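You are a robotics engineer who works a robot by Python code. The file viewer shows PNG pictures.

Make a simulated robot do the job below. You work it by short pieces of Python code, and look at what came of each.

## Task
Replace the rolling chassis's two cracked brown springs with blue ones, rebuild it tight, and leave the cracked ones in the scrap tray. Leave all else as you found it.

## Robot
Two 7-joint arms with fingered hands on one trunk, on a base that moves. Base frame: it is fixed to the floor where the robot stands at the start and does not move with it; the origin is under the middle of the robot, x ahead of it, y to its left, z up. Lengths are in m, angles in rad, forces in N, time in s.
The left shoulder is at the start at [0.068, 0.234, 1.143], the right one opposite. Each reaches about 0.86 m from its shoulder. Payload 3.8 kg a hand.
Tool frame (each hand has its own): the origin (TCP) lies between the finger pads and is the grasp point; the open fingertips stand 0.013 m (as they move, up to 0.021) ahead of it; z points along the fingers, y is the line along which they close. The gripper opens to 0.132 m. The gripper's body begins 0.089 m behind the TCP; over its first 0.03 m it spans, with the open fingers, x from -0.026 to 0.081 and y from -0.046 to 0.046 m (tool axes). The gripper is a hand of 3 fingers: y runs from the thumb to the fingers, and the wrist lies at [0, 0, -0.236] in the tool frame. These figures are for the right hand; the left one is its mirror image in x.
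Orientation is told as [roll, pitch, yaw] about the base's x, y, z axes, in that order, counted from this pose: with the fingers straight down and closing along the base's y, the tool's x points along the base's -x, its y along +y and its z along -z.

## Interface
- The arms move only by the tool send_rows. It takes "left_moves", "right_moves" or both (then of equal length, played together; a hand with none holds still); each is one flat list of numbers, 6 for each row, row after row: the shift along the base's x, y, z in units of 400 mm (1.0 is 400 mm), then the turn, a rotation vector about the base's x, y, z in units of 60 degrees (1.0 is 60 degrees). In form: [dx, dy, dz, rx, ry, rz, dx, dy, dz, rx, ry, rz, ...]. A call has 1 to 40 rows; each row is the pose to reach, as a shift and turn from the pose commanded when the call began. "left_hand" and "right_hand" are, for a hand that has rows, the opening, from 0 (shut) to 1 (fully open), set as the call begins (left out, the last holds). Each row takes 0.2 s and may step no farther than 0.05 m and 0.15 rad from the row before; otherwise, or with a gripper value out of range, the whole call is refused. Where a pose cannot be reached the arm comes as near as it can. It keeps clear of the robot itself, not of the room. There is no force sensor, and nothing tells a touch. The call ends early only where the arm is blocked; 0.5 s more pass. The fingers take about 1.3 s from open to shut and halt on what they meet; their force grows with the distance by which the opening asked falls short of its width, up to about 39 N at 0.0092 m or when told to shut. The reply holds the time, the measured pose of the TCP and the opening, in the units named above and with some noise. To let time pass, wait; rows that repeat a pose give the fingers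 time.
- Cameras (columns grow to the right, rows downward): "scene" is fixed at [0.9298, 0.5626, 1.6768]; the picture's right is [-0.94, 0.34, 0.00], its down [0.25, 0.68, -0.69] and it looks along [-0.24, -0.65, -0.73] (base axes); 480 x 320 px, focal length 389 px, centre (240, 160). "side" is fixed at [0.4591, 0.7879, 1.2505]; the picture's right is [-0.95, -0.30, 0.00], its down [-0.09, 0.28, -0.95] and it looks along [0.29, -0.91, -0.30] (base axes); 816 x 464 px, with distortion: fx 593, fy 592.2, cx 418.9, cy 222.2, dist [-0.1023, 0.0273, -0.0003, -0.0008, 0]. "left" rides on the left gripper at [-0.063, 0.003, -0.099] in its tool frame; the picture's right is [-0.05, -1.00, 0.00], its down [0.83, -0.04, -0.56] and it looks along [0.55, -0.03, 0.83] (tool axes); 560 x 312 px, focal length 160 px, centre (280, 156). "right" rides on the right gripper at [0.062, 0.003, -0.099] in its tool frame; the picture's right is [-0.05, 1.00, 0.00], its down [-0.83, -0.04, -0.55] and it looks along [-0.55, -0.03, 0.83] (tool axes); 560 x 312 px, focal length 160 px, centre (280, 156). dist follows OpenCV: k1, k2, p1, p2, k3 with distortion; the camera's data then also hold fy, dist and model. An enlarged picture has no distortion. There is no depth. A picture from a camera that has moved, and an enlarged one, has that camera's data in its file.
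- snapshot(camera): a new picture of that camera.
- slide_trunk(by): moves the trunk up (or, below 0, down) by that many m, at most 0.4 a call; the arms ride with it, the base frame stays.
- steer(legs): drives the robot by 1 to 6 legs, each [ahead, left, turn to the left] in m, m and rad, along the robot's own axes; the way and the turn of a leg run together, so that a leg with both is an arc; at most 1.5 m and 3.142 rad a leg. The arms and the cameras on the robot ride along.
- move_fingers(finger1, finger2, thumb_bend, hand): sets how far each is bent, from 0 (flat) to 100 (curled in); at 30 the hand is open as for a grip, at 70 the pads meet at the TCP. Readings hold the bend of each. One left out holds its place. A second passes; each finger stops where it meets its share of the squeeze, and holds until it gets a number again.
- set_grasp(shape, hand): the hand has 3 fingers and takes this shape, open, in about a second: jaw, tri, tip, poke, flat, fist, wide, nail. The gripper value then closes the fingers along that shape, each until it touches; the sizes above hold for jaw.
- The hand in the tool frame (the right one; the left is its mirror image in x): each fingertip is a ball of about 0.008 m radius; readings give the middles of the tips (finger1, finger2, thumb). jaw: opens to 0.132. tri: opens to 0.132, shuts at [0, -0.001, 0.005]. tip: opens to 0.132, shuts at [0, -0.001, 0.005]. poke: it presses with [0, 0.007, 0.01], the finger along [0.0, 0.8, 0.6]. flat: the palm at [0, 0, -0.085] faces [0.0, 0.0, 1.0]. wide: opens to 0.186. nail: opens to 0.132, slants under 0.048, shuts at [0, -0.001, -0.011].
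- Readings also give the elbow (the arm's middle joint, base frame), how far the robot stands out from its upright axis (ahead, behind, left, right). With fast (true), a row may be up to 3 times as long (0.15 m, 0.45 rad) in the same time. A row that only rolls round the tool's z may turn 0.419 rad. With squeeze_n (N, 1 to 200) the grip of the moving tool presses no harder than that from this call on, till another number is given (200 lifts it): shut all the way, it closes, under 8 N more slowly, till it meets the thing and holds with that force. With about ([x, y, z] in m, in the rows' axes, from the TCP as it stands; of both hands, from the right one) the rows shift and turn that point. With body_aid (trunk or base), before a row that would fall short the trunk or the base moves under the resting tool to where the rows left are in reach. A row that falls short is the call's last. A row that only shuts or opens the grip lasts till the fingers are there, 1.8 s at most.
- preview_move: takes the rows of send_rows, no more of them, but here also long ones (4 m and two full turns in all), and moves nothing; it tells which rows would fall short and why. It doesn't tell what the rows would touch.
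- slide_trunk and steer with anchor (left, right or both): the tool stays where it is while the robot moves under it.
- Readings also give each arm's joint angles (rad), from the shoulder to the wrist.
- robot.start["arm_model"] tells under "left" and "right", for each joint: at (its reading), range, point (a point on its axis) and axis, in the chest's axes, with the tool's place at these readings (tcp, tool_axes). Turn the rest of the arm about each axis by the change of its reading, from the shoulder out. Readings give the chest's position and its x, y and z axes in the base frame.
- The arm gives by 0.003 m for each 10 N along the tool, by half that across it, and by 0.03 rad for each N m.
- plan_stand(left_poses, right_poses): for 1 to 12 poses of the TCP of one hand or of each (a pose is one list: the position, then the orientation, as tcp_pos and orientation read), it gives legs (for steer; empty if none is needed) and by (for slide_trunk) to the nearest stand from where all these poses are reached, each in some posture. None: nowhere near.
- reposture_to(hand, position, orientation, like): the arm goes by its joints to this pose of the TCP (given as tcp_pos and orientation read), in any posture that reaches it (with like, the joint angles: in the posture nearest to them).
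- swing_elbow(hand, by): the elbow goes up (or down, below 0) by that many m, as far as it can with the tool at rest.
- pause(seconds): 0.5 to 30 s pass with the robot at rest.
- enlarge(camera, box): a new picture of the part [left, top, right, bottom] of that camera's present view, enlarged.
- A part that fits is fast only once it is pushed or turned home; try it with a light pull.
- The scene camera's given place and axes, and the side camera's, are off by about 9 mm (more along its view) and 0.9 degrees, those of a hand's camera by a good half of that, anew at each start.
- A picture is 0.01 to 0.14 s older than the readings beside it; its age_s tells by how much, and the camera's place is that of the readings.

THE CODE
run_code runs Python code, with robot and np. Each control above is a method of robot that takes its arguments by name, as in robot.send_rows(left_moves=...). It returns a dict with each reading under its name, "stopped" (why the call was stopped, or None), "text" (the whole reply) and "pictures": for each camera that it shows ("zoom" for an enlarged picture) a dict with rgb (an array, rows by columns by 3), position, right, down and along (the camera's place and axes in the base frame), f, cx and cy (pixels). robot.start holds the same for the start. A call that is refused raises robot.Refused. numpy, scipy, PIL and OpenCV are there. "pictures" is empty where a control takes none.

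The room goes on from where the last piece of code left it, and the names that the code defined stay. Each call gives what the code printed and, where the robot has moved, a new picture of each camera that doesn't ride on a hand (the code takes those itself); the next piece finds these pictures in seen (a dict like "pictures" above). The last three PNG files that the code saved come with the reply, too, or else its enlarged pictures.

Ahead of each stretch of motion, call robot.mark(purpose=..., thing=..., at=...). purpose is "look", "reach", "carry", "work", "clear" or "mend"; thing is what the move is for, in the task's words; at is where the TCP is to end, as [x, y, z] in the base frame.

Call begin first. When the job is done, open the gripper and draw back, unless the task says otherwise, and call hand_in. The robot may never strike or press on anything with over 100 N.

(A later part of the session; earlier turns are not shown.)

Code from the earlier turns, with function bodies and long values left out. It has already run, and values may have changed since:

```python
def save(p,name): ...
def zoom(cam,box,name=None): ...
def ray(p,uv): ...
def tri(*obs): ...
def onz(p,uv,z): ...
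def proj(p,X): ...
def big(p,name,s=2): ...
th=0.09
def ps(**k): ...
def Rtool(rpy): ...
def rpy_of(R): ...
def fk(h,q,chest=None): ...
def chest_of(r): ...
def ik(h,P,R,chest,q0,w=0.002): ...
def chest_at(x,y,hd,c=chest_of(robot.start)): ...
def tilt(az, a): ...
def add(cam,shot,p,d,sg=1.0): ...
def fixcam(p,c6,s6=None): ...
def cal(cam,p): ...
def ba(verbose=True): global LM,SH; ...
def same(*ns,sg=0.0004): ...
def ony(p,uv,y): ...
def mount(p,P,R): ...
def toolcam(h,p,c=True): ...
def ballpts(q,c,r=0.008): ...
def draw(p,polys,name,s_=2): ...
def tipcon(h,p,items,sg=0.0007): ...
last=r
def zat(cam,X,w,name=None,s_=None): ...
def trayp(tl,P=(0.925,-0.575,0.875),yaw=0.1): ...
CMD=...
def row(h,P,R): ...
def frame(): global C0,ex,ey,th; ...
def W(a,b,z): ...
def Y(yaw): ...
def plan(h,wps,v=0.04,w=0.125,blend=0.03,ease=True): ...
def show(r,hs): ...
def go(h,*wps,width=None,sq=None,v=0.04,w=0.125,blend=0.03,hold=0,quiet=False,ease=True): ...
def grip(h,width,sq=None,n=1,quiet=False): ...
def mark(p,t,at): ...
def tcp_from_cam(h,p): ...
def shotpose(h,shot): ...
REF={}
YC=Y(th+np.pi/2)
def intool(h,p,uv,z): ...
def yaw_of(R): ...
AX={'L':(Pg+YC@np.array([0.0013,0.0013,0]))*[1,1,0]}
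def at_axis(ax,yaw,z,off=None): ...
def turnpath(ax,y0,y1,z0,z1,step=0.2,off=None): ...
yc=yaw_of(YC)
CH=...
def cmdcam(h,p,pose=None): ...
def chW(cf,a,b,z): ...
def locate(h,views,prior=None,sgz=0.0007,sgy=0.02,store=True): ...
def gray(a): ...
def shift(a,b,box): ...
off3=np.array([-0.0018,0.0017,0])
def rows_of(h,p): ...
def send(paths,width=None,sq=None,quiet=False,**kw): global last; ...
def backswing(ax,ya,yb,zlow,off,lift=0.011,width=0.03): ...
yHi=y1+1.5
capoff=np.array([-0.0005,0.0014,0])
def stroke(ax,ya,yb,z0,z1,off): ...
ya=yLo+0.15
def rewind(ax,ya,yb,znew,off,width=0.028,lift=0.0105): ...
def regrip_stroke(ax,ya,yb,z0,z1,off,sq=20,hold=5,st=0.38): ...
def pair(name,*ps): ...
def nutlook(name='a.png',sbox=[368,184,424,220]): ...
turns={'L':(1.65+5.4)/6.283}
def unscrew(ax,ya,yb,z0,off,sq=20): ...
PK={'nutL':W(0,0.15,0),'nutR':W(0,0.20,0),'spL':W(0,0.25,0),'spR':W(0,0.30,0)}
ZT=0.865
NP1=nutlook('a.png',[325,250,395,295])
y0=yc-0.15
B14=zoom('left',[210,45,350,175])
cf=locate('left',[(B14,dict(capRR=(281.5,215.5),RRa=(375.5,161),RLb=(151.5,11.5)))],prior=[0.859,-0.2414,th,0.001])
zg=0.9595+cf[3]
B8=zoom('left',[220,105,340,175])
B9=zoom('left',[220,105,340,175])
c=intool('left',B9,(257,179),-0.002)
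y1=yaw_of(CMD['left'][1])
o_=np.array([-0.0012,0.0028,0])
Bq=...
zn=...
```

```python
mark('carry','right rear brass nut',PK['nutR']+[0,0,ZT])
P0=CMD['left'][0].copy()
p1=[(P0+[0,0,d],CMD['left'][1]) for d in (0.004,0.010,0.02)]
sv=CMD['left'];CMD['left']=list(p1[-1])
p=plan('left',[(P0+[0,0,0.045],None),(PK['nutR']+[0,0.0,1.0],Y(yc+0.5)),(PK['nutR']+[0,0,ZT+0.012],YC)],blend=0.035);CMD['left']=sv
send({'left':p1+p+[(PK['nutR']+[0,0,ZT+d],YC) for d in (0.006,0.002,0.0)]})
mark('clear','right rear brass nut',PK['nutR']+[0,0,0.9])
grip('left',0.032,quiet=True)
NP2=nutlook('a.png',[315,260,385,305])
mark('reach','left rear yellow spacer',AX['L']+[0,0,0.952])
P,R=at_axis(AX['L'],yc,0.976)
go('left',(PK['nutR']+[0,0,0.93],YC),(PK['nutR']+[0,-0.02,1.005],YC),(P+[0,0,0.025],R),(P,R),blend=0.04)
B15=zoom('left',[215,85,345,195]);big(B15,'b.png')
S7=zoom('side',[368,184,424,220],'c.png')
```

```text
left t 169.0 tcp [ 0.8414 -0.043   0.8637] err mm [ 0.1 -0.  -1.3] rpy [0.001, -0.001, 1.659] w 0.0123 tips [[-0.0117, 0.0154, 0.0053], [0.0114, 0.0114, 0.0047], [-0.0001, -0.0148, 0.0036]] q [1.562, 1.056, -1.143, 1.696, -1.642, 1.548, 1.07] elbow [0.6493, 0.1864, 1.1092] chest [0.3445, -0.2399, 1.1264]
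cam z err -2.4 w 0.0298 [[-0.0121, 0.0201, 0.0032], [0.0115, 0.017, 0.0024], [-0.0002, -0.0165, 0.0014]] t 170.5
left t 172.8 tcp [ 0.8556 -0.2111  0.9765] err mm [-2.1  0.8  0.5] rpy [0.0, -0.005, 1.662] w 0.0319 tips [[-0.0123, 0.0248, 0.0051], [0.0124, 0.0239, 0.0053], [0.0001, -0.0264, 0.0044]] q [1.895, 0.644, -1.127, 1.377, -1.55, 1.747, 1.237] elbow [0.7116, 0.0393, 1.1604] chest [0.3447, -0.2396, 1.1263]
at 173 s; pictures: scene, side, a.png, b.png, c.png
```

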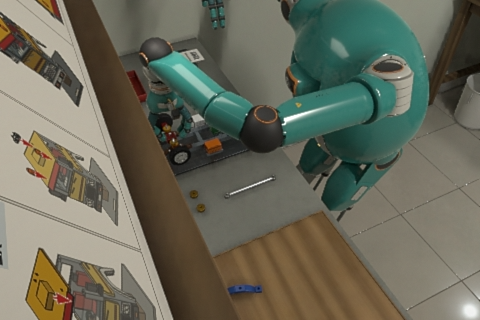

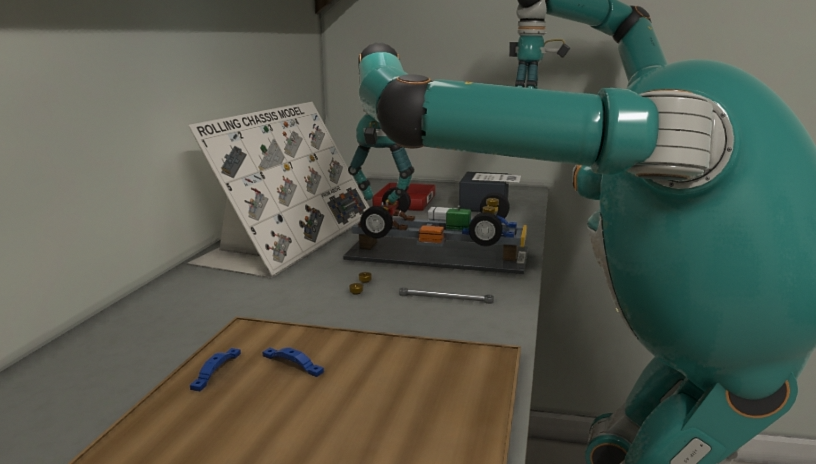

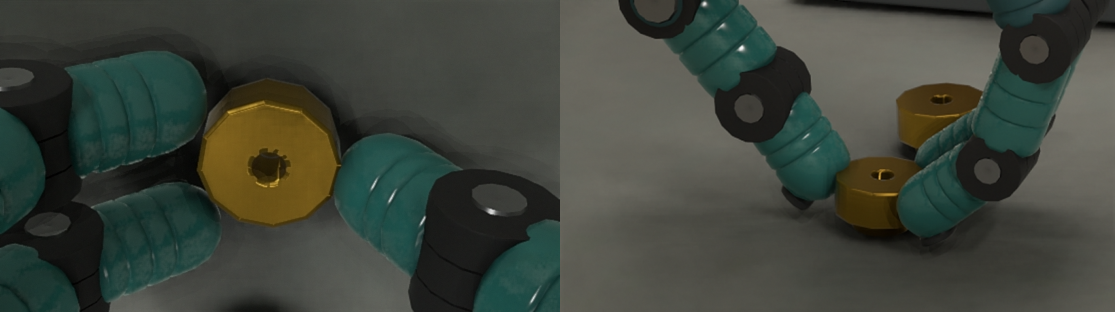

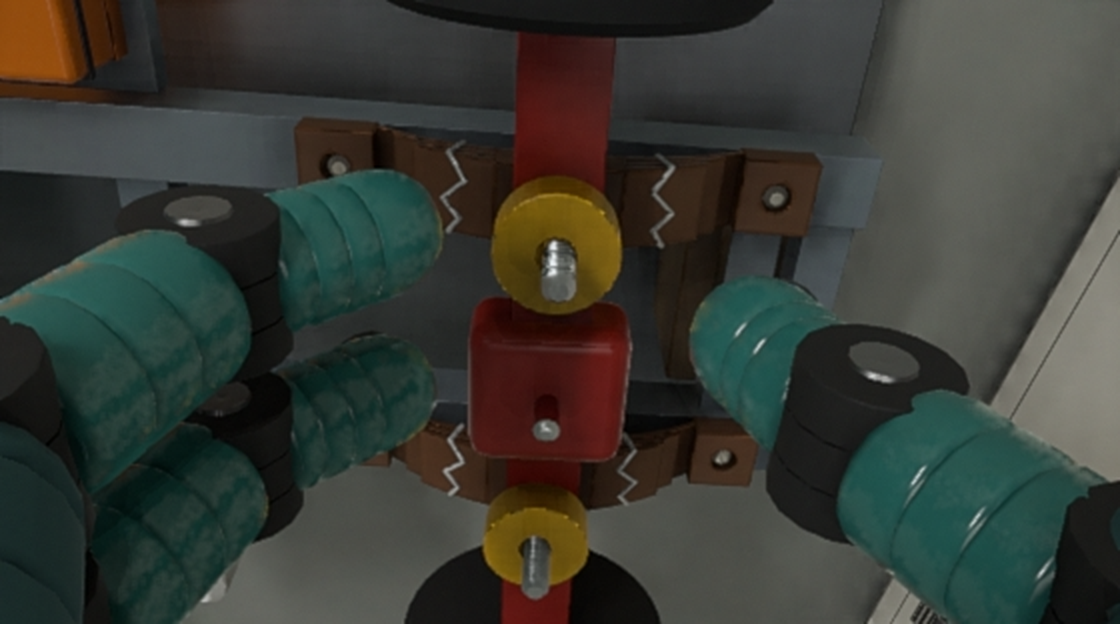

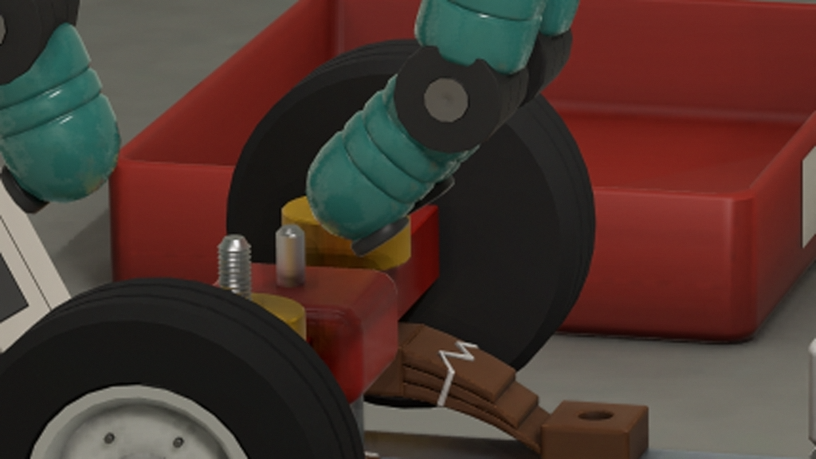

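```python
CH['tipL']=(0,.03,.9593);CH['tipR']=(0,-.03,.9593)
cf=locate('left',[(B15,dict(RLb=(168,83),RLa=(388.5,99),RRa=(361.5,229),tipL=(279,144.5),tipR=(267.5,294)))],prior=[0.859,-0.2414,th,0.001])
def toch(cf,X):
    c,s_=np.cos(cf[2]),np.sin(cf[2]);d=X-[cf[0],cf[1],cf[3]];return np.array([c*d[0]+s_*d[1],-s_*d[0]+c*d[1],d[2]])
def on_ey(q,uv,cf,b):
    o,d=ray(q,uv);o_=toch(cf,o);d_=toch(cf,o+d)-o_;return o_+d_*(b-o_[1])/d_[1]
def on_z(q,uv,cf,z): return toch(cf,onz(q,uv,z+cf[3]))
q=cmdcam('left',B15)
print('spacer top',on_ey(q,(278,127),cf,0.03),on_ey(q,(268,274),cf,-0.03),'edges',on_z(q,(246,126),cf,0.949),on_z(q,(310.5,128),cf,0.949))
print('pin tip',on_ey(q,(272.5,215),cf,0),'pin base',on_ey(q,(273,203),cf,0))
for uv in [(235,175),(314,177),(235,227),(311,229)]: print('diff',on_z(q,uv,cf,0.945))
for uv in [(258.5,25),(307,25),(250,305),(285,305)]: print('axle',on_z(q,uv,cf,0.941))
# side view heights
qs=cal('side',S7);cfw=np.array([0.8584,-0.2422,th,0])
for n,uv,b in [('tipL',(233,236),.03),('pin tip',(290,225),0),('pin base',(290,282),0),('spacerR front top',(346,228),-.02),('spacerR front bottom',(346,268),-.02),('axle end top',(438,207),-.068),('axle end bot',(440,275),-.068),('diff near top',(340,312),.0145),('diff near bottom',(345,402),.0145),('wheel top',(420,38),-.072),('spring top',(405,332),-.023),('foot top',(595,414),-.03)]:
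    print(n,on_ey(qs,uv,cfw,b))
```

```text
chassis in cmd frame [ 0.8596 -0.242   0.0782  0.0005] res [ 0.3  0.1  0.3 -0.7 -0.5 -0.2 -0.1 -0.1 -0.1  1.2 -0.8 -0.4]
spacer top [-0.0003  0.03    0.9477] [-0.0001 -0.03    0.9484] edges [-0.01    0.0302  0.949 ] [0.0094 0.031  0.949 ]
pin tip [-0.0001  0.      0.9519] pin base [-0.0001  0.      0.9448]
diff [-0.0134  0.0105  0.945 ]
diff [0.0129 0.0116 0.945 ]
diff [-0.0131 -0.0112  0.945 ]
diff [ 0.0143 -0.0102  0.945 ]
axle [-0.0078  0.0578  0.941 ]
axle [0.0059 0.0587 0.941 ]
axle [-0.0064 -0.055   0.941 ]
axle [ 0.0083 -0.0539  0.941 ]
tipL [0.0004 0.03   0.9592]
pin tip [0.0003 0.     0.953 ]
pin base [0.0005 0.     0.944 ]
spacerR front top [-0.0028 -0.02    0.9475]
spacerR front bottom [-0.0027 -0.02    0.941 ]
axle end top [-0.0046 -0.068   0.9385]
axle end bot [-0.0048 -0.068   0.9271]
diff near top [-0.0114  0.0145  0.9439]
diff near bottom [-0.0119  0.0145  0.9298]
wheel top [-0.001  -0.072   0.9653]
spring top [-0.0112 -0.023   0.9304]
foot top [-0.0397 -0.03    0.9168]
at 173 s; pictures: none, as the robot has not moved
```

```python
NUT={'L':PK['nutL']+(YC@intool('left',NP1[0],(275,165),0.002))*[1,1,0],'R':PK['nutR']+(YC@intool('left',NP2[0],(269,167),0.0012))*[1,1,0]};print(NUT)
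spoff=np.array([0,0.0018,0])
AX['L']=chW(cf,*CH['tipL'])*[1,1,0];zs=0.951+0.001
mark('reach','left rear yellow spacer',AX['L']+[0,0,zs])
go('left',at_axis(AX['L'],yc-0.12,zs,spoff),v=0.008,quiet=True)
r=grip('left',0.0,sq=9)
SP0=nutlook('a.png')
mark('carry','left rear yellow spacer',NUT['L']+[0,0,0.874])
P0=CMD['left'][0].copy()
go('left',(P0+[0,0,0.022],None),v=0.006,quiet=True)
SP1=nutlook('b.png')
```

```text
{'L': array([ 0.8444, -0.0908,  0.    ]), 'R': array([ 0.8392, -0.041 ,  0.    ])}
left t 175.5 tcp [ 0.8598 -0.212   0.953 ] err mm [0.7 0.1 1. ] rpy [0.002, -0.003, 1.539] w 0.0112 tips [[-0.0119, 0.0127, 0.0048], [0.012, 0.015, 0.0048], [-0.001, -0.014, 0.0043]] q [1.859, 0.641, -1.143, 1.382, -1.574, 1.712, 1.11] elbow [0.7106, 0.0438, 1.1474] chest [0.3446, -0.2399, 1.1263]
cam z err 0.4 w 0.0112 [[-0.0119, 0.0127, 0.0048], [0.012, 0.015, 0.0048], [-0.001, -0.014, 0.0043]] t 175.5
cam z err -0.2 w 0.0112 [[-0.0122, 0.0092, 0.005], [0.012, 0.015, 0.0048], [0.001, -0.0148, 0.0026]] t 176.9
at 177 s; pictures: scene, side, a.png, b.png
```

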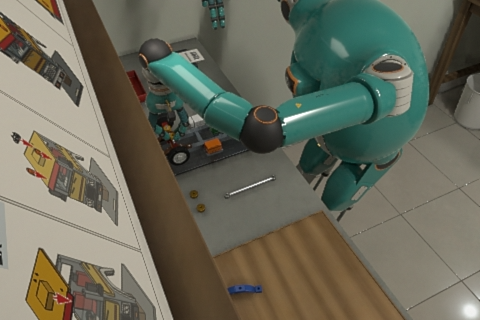

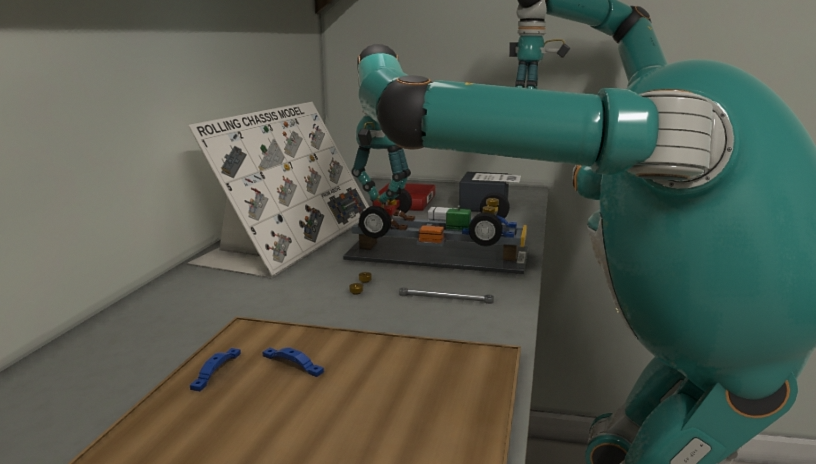

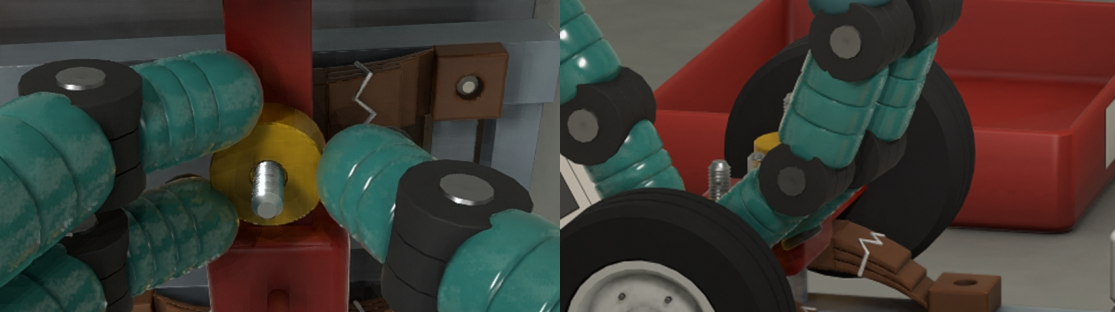

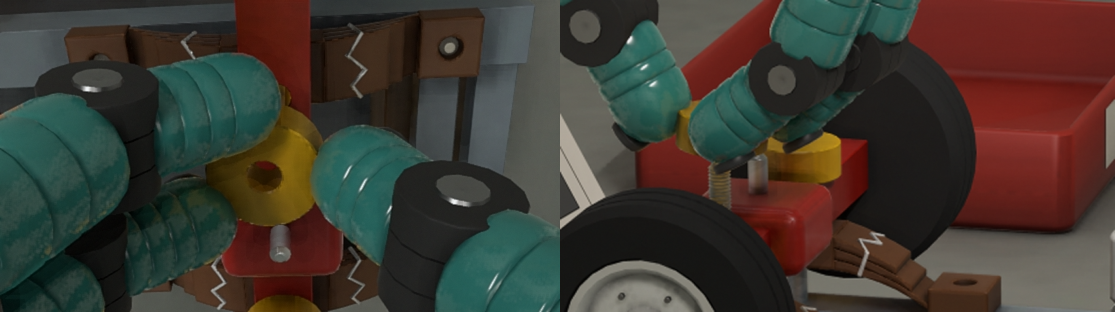

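```python
c=intool('left',SP1[0],(264,176),0.0037);print(c);spin=c*[1,1,0]
Pp,Rp=at_axis(NUT['L'],yc,0.875,spin)
P0=CMD['left'][0].copy()
go('left',(P0+[0,0,0.03],None),(np.r_[Pp[:2]+[0,0.01],1.0],YC),(Pp+[0,0,0.012],YC),blend=0.035,v=0.035)
SP2=nutlook('a.png',[330,245,400,290])
```

```text
[0.0011 0.0027 0.0037]
left t 179.2 tcp [ 0.8479 -0.0904  0.8871] err mm [ 0.9 -0.9  0.1] rpy [-0.001, 0.002, 1.658] w 0.0113 tips [[-0.0122, 0.0092, 0.005], [0.012, 0.015, 0.0048], [0.001, -0.0148, 0.0026]] q [1.649, 0.949, -1.152, 1.641, -1.62, 1.593, 1.131] elbow [0.6722, 0.1511, 1.116] chest [0.3446, -0.2399, 1.1263]
cam z err 0.2 w 0.0113 [[-0.0122, 0.0092, 0.005], [0.012, 0.015, 0.0048], [0.001, -0.0148, 0.0026]] t 179.2
at 179 s; pictures: scene, side, a.png
```

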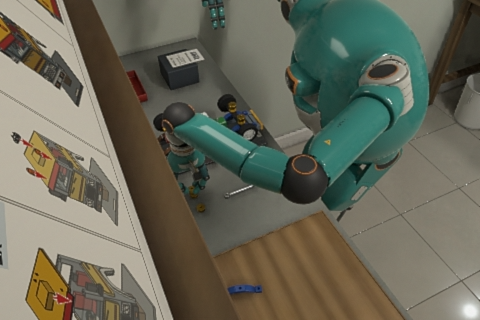

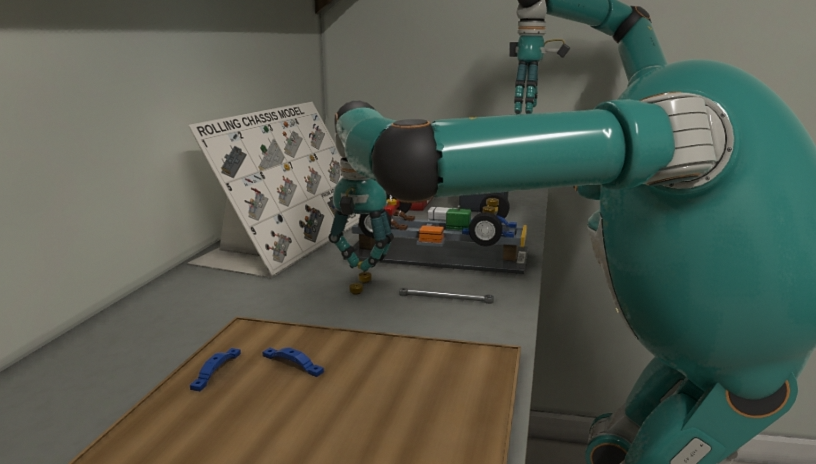

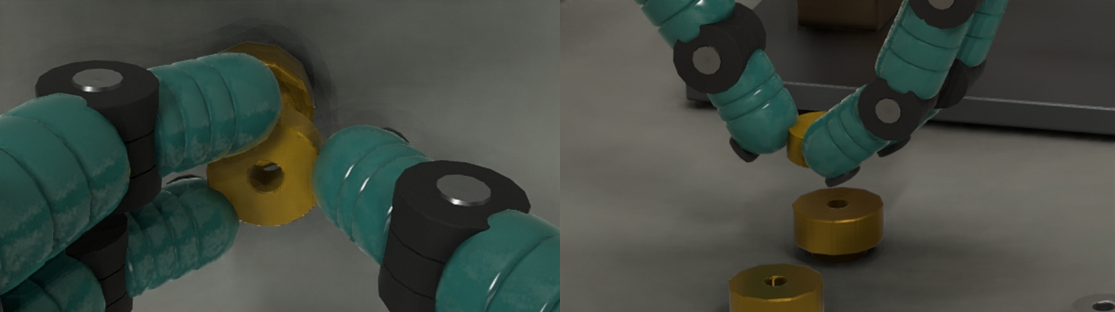

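```python
def circ(c,r,n=48):
    t=np.linspace(0,2*np.pi,n+1);return np.array(c)+r*np.c_[np.cos(t),np.sin(t),0*t]
tq=toolcam('left',SP2[0])
polys=[]
for dx,dy,col in ((0,0,'red'),(0,0.002,'cyan')):
    for z in (0.025,0.033): polys.append((proj(tq,circ(spin+[dx,dy,z],0.011)),col))
polys.append((proj(tq,circ(spin+[0,0,0.0037],0.0098)),'lime'))
draw(SP2[0],polys,'a.png')
```

```text
at 179 s; pictures: a.png
```

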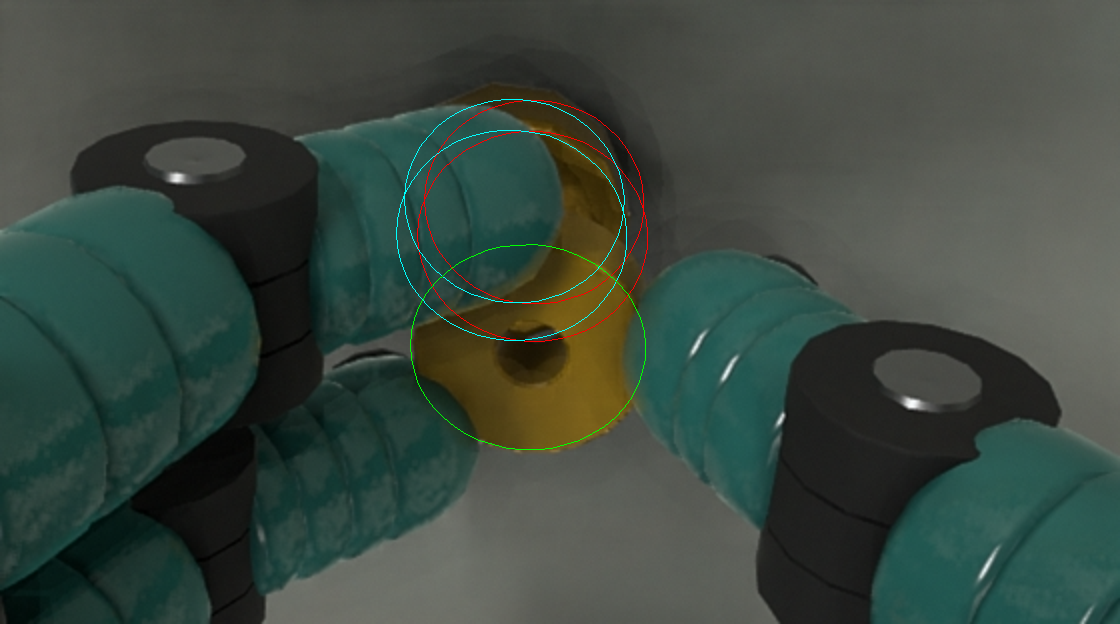

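```python
cor=YC@np.array([-0.0012,0.0016,0]);Pp=Pp+cor;NUT['L']=NUT['L']+cor
go('left',(Pp+[0,0,0.004],YC),(Pp+[0,0,0.0002],YC),v=0.004,blend=0,quiet=True)
mark('clear','left rear yellow spacer',Pp+[0,0,0.03])
grip('left',0.032,quiet=True)
SP3=nutlook('a.png',[330,245,400,290]);REF['spL_park']=Pp.copy()
AX['R']=chW(cf,*CH['tipR'])*[1,1,0]
mark('reach','right rear yellow spacer',AX['R']+[0,0,0.952])
P,R=at_axis(AX['R'],yc+0.12,0.972,spoff)
go('left',(Pp+[0,0,0.06],YC),(np.r_[Pp[:2]+[0,-0.02],1.005],YC),(P+[0,0,0.03],R),(P,R),blend=0.04)
B16=zoom('left',[210,45,350,175]);big(B16,'b.png')
```

```text
cam z err 0.2 w 0.0327 [[-0.0114, 0.0231, 0.0049], [0.0115, 0.025, 0.0051], [0.0004, -0.0249, 0.0045]] t 181.7
left t 184.1 tcp [ 0.8645 -0.2718  0.9715] err mm [ 0.8 -0.3 -0.5] rpy [0.001, -0.002, 1.779] w 0.032 tips [[-0.0114, 0.0231, 0.0049], [0.0118, 0.0238, 0.0052], [0.0004, -0.0249, 0.0045]] q [1.957, 0.466, -1.162, 1.175, -1.562, 1.721, 1.339] elbow [0.7115, -0.019, 1.1666] chest [0.3447, -0.2397, 1.1262]
at 184 s; pictures: scene, side, a.png, b.png
```

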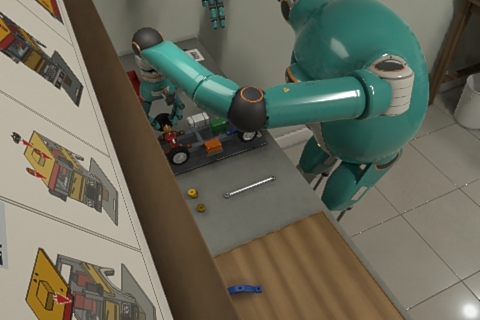

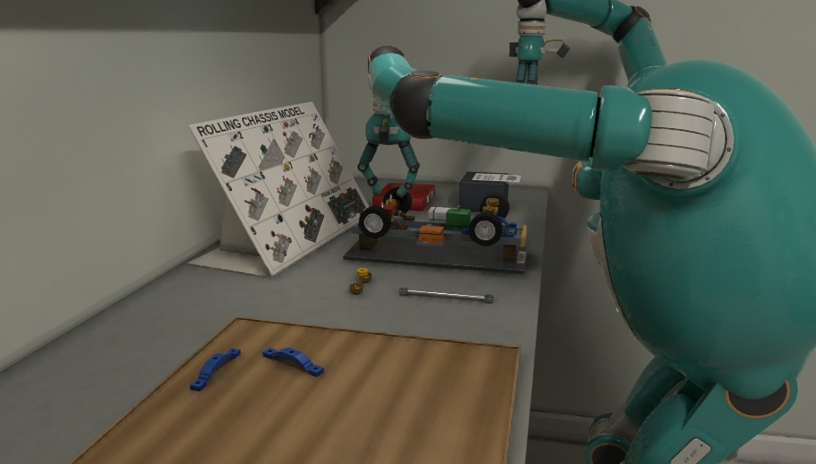

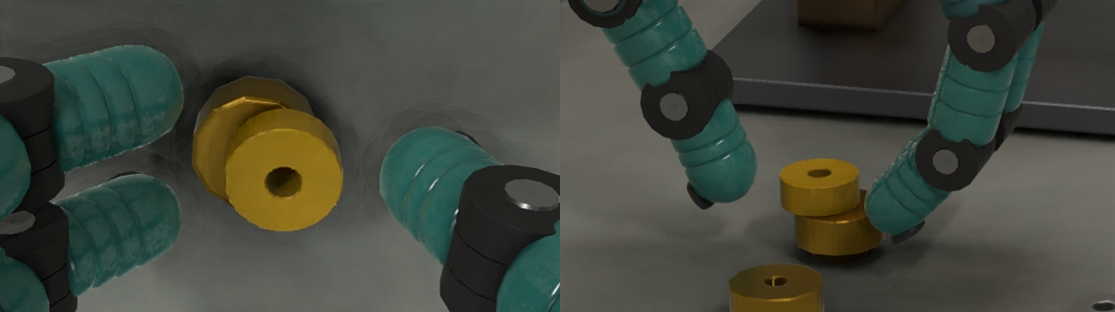

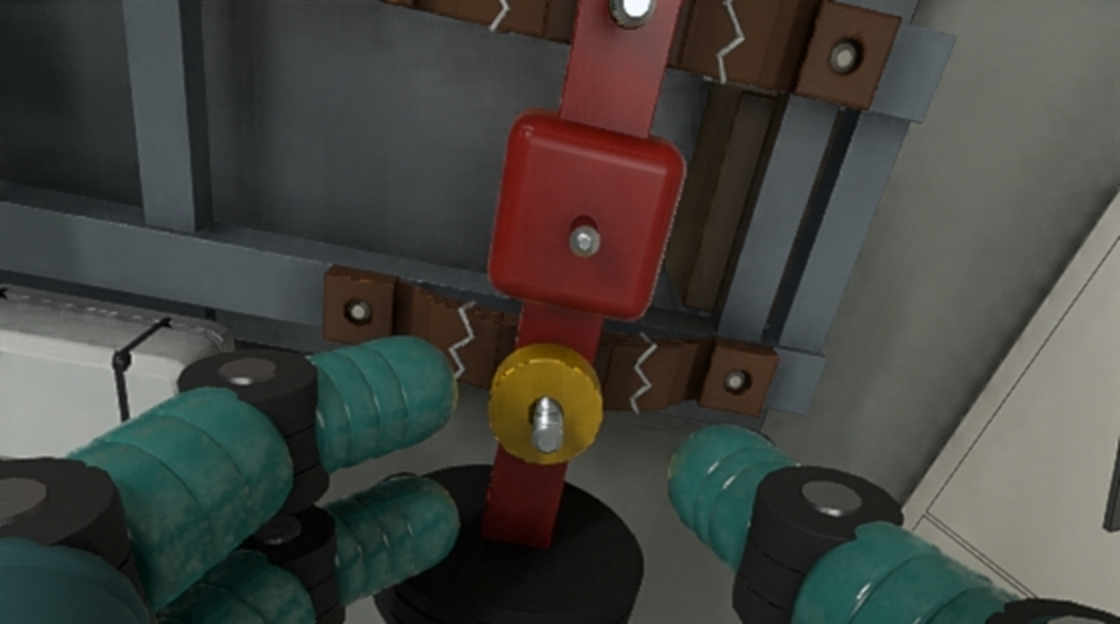

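```python
cf=locate('left',[(B16,dict(RLa=(422.5,29),RRa=(368,190.5),RRb=(179,155.5),tipR=(273.5,219)))],prior=[0.859,-0.2414,th,0.001])
AX['R']=chW(cf,*CH['tipR'])*[1,1,0];zs=0.9502+cf[3]
go('left',at_axis(AX['R'],yc+0.12,zs,np.array([-0.0004,0.0018,0])),v=0.008,quiet=True)
r=grip('left',0.0,sq=9)
SP0=nutlook('a.png')
mark('carry','right rear yellow spacer',NUT['R']+[0,0,0.874])
P0=CMD['left'][0].copy()
Pp,Rp=at_axis(NUT['R']+cor*0.7,yc,0.8742,spoff)
p1=[(P0+[0,0,d],CMD['left'][1]) for d in (0.002,0.007,0.013,0.022)]
sv=CMD['left'];CMD['left']=list(p1[-1])
p=plan('left',[(P0+[0,0,0.055],None),(np.r_[Pp[:2],1.0],YC),(Pp+[0,0,0.012],YC)],blend=0.035,v=0.035);CMD['left']=sv
send({'left':p1+p})
SP2=nutlook('c.png',[320,255,390,300])
tq=toolcam('left',SP2[0]);polys=[]
for z in (0.024,0.032): polys.append((proj(tq,circ(spoff+[0,0,z],0.011)),'red'))
polys.append((proj(tq,circ(spoff+[0,0,0.003],0.0098)),'lime'))
draw(SP2[0],polys,'b.png')
```

```text
chassis in cmd frame [ 0.859  -0.241   0.0777  0.0005] res [ 0.1 -0.5 -0.5 -0.2 -0.2 -0.5  0.4  1.1 -0.7 -0.4]
left t 186.4 tcp [ 0.8634 -0.2726  0.9508] err mm [ 0.2 -1.7  0.1] rpy [0.001, -0.002, 1.779] w 0.0105 tips [[-0.0118, 0.0143, 0.0046], [0.0118, 0.014, 0.0053], [-0.0004, -0.0143, 0.0036]] q [1.925, 0.466, -1.178, 1.194, -1.581, 1.689, 1.347] elbow [0.7099, -0.0182, 1.1527] chest [0.3447, -0.24, 1.1262]
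cam z err -0.7 w 0.0105 [[-0.0118, 0.0143, 0.0046], [0.0118, 0.014, 0.0053], [-0.0004, -0.0143, 0.0036]] t 186.4
left t 190.0 tcp [ 0.8426 -0.0416  0.8833] err mm [ 2.8 -1.4 -2.9] rpy [0.003, 0.001, 1.658] w 0.0097 tips [[-0.0119, 0.0127, 0.0048], [0.0118, 0.014, 0.0053], [0.0001, -0.0129, 0.0038]] q [1.578, 1.068, -1.11, 1.693, -1.618, 1.587, 1.054] elbow [0.65, 0.1905, 1.1133] chest [0.3446, -0.2398, 1.1262]
cam z err -3.6 w 0.0097 [[-0.0119, 0.0127, 0.0048], [0.0118, 0.014, 0.0053], [0.0001, -0.0129, 0.0038]] t 190.0
at 190 s; pictures: scene, side, a.png, c.png, b.png
```

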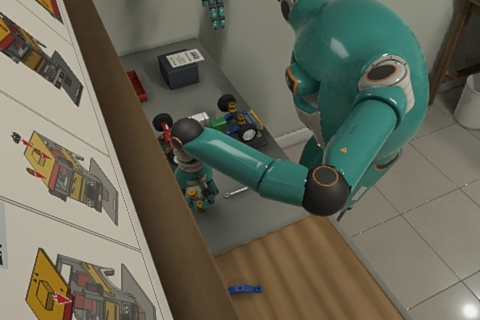

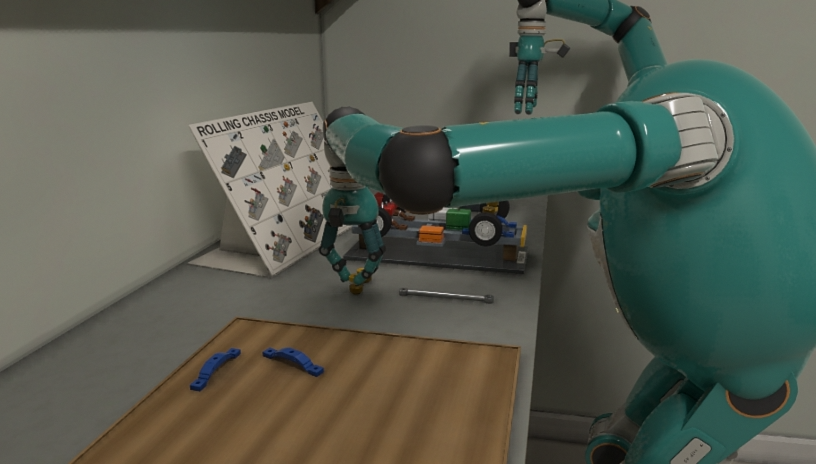

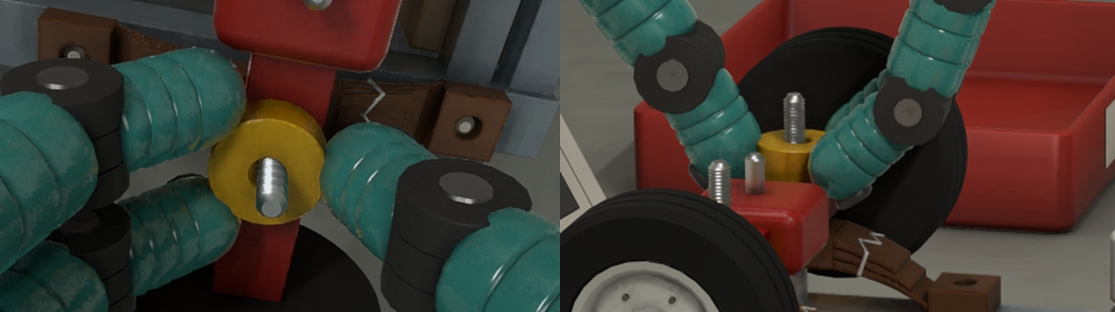

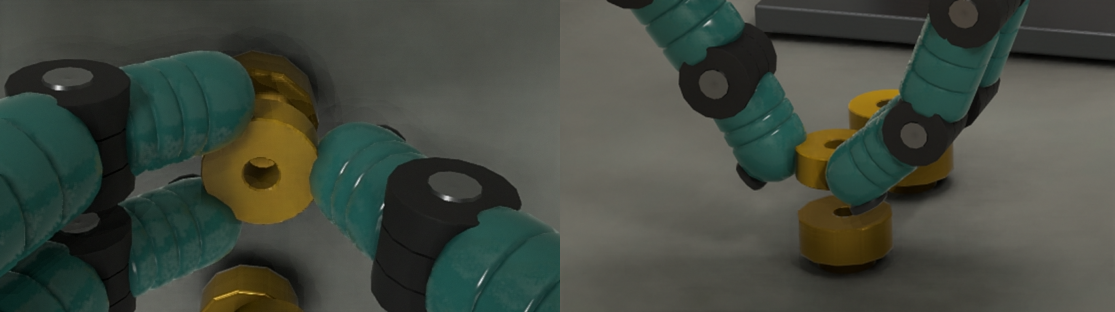

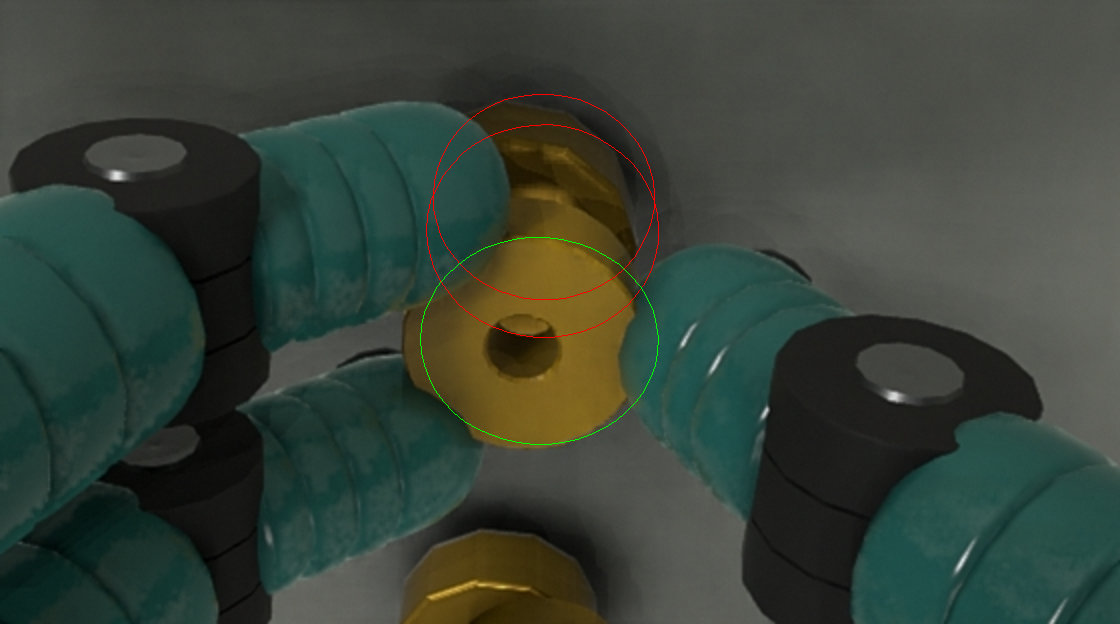

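```python
Pp=Pp+YC@np.array([0,0.0022,0])
r=go('left',(Pp+[0,0,0.005],YC),v=0.003,ease=False)
SP2=nutlook('a.png',[320,255,390,300])
```

```text
left t 190.9 tcp [ 0.8382 -0.0406  0.878 ] err mm [ 0.6 -0.3 -1.2] rpy [0.001, 0.001, 1.658] w 0.0097 tips [[-0.0119, 0.0127, 0.0048], [0.0118, 0.014, 0.0053], [0.0001, -0.0129, 0.0038]] q [1.571, 1.072, -1.112, 1.71, -1.623, 1.58, 1.066] elbow [0.6472, 0.1886, 1.1158] chest [0.3446, -0.2399, 1.1262]
cam z err 0.0 w 0.0097 [[-0.0119, 0.0127, 0.0048], [0.0118, 0.014, 0.0053], [0.0001, -0.0129, 0.0038]] t 190.9
at 191 s; pictures: scene, side, a.png
```

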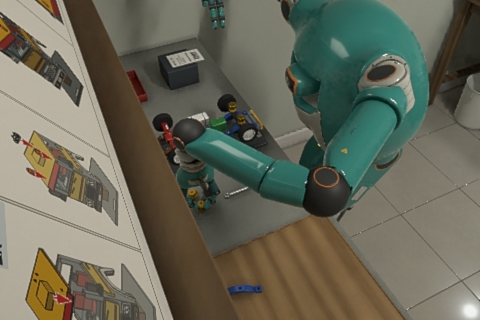

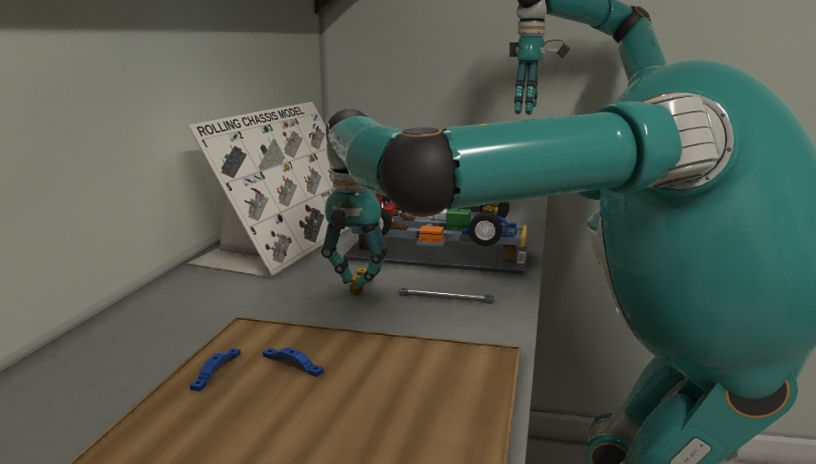

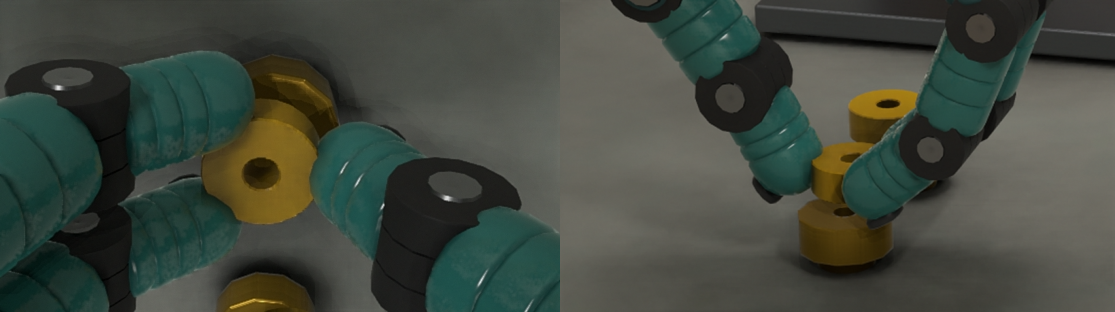

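```python
Pp=Pp+YC@np.array([0,-0.0012,0])+[0,0,-0.0006]
go('left',(Pp,YC),v=0.002,ease=False,quiet=True)
mark('clear','right rear yellow spacer',Pp+[0,0.0,0.12])
grip('left',0.032,quiet=True)
SP4=nutlook('a.png',[320,255,390,300]);REF['spR_park']=Pp.copy()
# left hand waits above the parked parts, already turned for the springs
Pw=np.array([0.83,-0.02,1.0])
go('left',(Pp+[0,0,0.05],YC),(Pw,Y(th+0.6)),width=0.026)
ch=chest_of(last)
for yaw in (th+np.pi/2,th-np.pi/2):
  for P in ([0.859,-0.241,0.99],[0.859,-0.241,0.94],[0.66,-0.47,1.01]):
    q,e1,e2=min([ik('right',np.array(P),Y(yaw),ch,np.r_[1.95,0.62,-1.2,1.3,-1.48,1.7,a]) for a in (-2,0,2)],key=lambda t:t[1]+t[2]);print(yaw,P,q.round(2),round(e1,4),fk('right',q,ch)[2][3])
```

```text
cam z err -0.0 w 0.0325 [[-0.0122, 0.0244, 0.0055], [0.0117, 0.0239, 0.0058], [0.0002, -0.0249, 0.0039]] t 192.9
left t 195.6 tcp [ 0.8301 -0.0205  0.9995] err mm [ 0.1 -0.5 -0.5] rpy [-0.004, 0.003, 0.692] w 0.0254 tips [[-0.0121, 0.0215, 0.005], [0.012, 0.0204, 0.0054], [-0.0004, -0.0211, 0.0045]] q [1.726, 1.166, -1.002, 1.709, -1.452, 1.782, 0.075] elbow [0.6379, 0.1976, 1.1692] chest [0.3439, -0.2398, 1.1289]
1.6564254450743032 [0.859, -0.241, 0.99] [ 1.97  0.58 -1.18  1.29 -1.5   1.72  1.06] 0.0 [ 0.7102 -0.4962  1.1799]
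1.6564254450743032 [0.859, -0.241, 0.94] [ 1.9   0.58 -1.23  1.32 -1.54  1.64  1.07] 0.0 [ 0.7119 -0.5006  1.1553]
1.6564254450743032 [0.66, -0.47, 1.01] [ 1.92  1.56 -1.18  2.36 -1.18  1.58  1.17] 0.0 [ 0.5425 -0.7446  1.2326]
-1.48516720851549 [0.859, -0.241, 0.99] [ 1.98  0.59 -1.2   1.29 -1.49  1.71 -2.08] 0.0 [ 0.7099 -0.4964  1.1826]
-1.48516720851549 [0.859, -0.241, 0.94] [ 1.9   0.58 -1.24  1.32 -1.54  1.63 -2.07] 0.0 [ 0.7119 -0.5005  1.1563]
-1.48516720851549 [0.66, -0.47, 1.01] [ 1.83  1.55 -1.07  2.36 -1.19  1.62 -1.95] 0.0 [ 0.5466 -0.7456  1.2221]
at 196 s; pictures: scene, side, a.png
```

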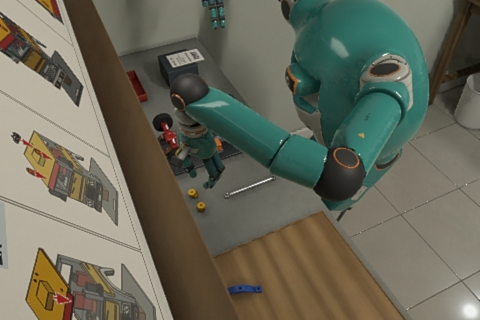

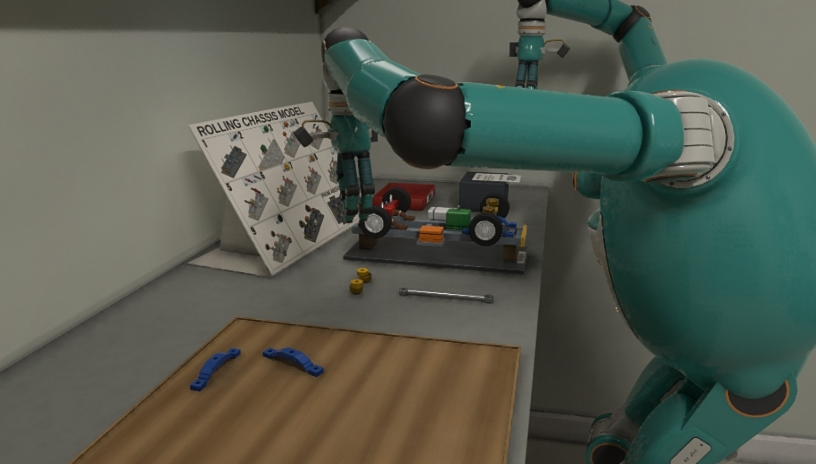

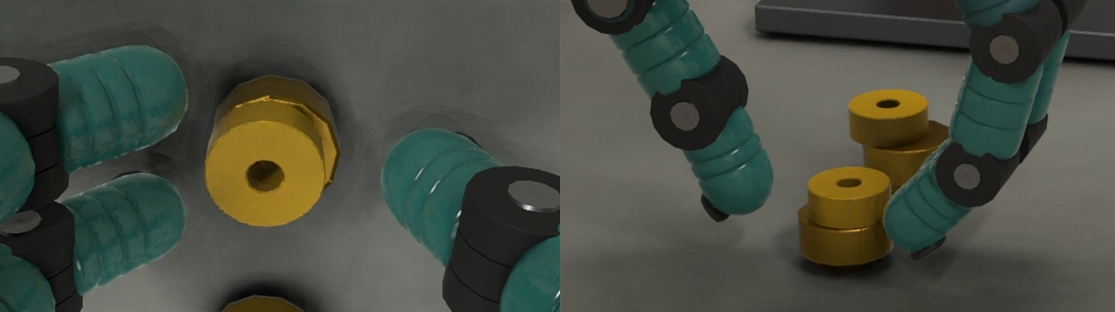

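```python
q0=np.array(last['right_joint angles'])
Pm=np.array([0.78,-0.33,1.07])
q1,e1,e2=ik('right',Pm,YC,ch,np.array([2.0,0.9,-1.15,1.7,-1.35,1.75,1.1]));print(q1,e1)
for t in np.linspace(0,1,9):
    P,R,pts=fk('right',q0+t*(q1-q0),ch);print(round(t,2),P,'elbow',pts[3],'wrist',pts[5],'toolz',R[:,2].round(2))
```

```text
[ 2.0417  0.9476 -1.1252  1.7312 -1.2693  1.7971  1.2092] 2.5408257440116e-06
0.0 [ 0.6376 -0.5449  1.1158] elbow [ 0.4289 -0.7507  1.2916] wrist [ 0.6373 -0.545   1.3521] toolz [ 0.  0. -1.]
0.12 [ 0.6564 -0.566   1.1124] elbow [ 0.4252 -0.7737  1.251 ] wrist [ 0.6456 -0.5956  1.3465] toolz [ 0.05  0.13 -0.99]
0.25 [ 0.6785 -0.5706  1.1005] elbow [ 0.4408 -0.7864  1.2093] wrist [ 0.6641 -0.6278  1.3293] toolz [ 0.06  0.24 -0.97]
0.38 [ 0.704  -0.5562  1.0855] elbow [ 0.4735 -0.7864  1.174 ] wrist [ 0.6936 -0.6349  1.308 ] toolz [ 0.04  0.33 -0.94]
0.5 [ 0.73   -0.5234  1.0726] elbow [ 0.5184 -0.7727  1.1513] wrist [ 0.7297 -0.6137  1.291 ] toolz [ 0.    0.38 -0.92]
0.62 [ 0.752  -0.4769  1.0647] elbow [ 0.5686 -0.7453  1.1456] wrist [ 0.7638 -0.5656  1.2834] toolz [-0.05  0.38 -0.93]
0.75 [ 0.767  -0.4238  1.0622] elbow [ 0.6162 -0.7055  1.1583] wrist [ 0.787  -0.4961  1.2863] toolz [-0.08  0.31 -0.95]
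0.88 [ 0.7751 -0.3725  1.064 ] elbow [ 0.6535 -0.6559  1.1881] wrist [ 0.7927 -0.4142  1.2959] toolz [-0.07  0.18 -0.98]
1.0 [ 0.78 -0.33  1.07] elbow [ 0.6744 -0.5995  1.231 ] wrist [ 0.78   -0.33    1.3063] toolz [ 0.  0. -1.]
at 196 s; pictures: none, as the robot has not moved
```

```python
mark('reach','rear axle',[0.859,-0.241,0.941])
r=robot.reposture_to(hand='right',position=[float(x) for x in Pm],orientation=[0,0,float(yc)],like=[float(x) for x in q1]);last=r
print(r['stopped'],r['right_tcp_pos'],r['right_orientation'],r['right_joint angles'],r['time'])
assert not r['stopped']
CMD['right']=[Pm.copy(),YC.copy()]
YA=Y(0.080+np.pi/2)
Pa=np.array([0.8592,-0.2412,0.985])
p=plan('right',[(Pa+[-0.005,-0.005,0.035],YA),(Pa+[0,0,0.006],YA)],v=0.03)
r=send({'right':p+[(Pa+[0,0,0.002],YA),(Pa,YA),(Pa,YA)]},width=0.046)
R7=zoom('right',[200,45,360,185]);big(R7,'a.png')
R8=zoom('right',[210,100,350,178]);big(R8,'b.png')
```

```text
None [0.7803, -0.3308, 1.0689] [0.003, -0.001, 1.654] [2.046, 0.949, -1.145, 1.728, -1.264, 1.782, 1.206] 199.7
right t 202.2 tcp [ 0.8595 -0.2425  0.9846] err mm [ 0.3 -1.3 -0.4] rpy [0.003, -0.001, 1.654] w 0.0441 tips [[0.0117, 0.0297, 0.005], [-0.012, 0.0302, 0.0052], [0.0003, -0.0306, 0.0034]] q [1.991, 0.597, -1.262, 1.292, -1.449, 1.662, 1.054] elbow [0.7068, -0.4991, 1.1877] chest [0.3421, -0.2396, 1.1303]
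at 202 s; pictures: scene, side, a.png, b.png
```

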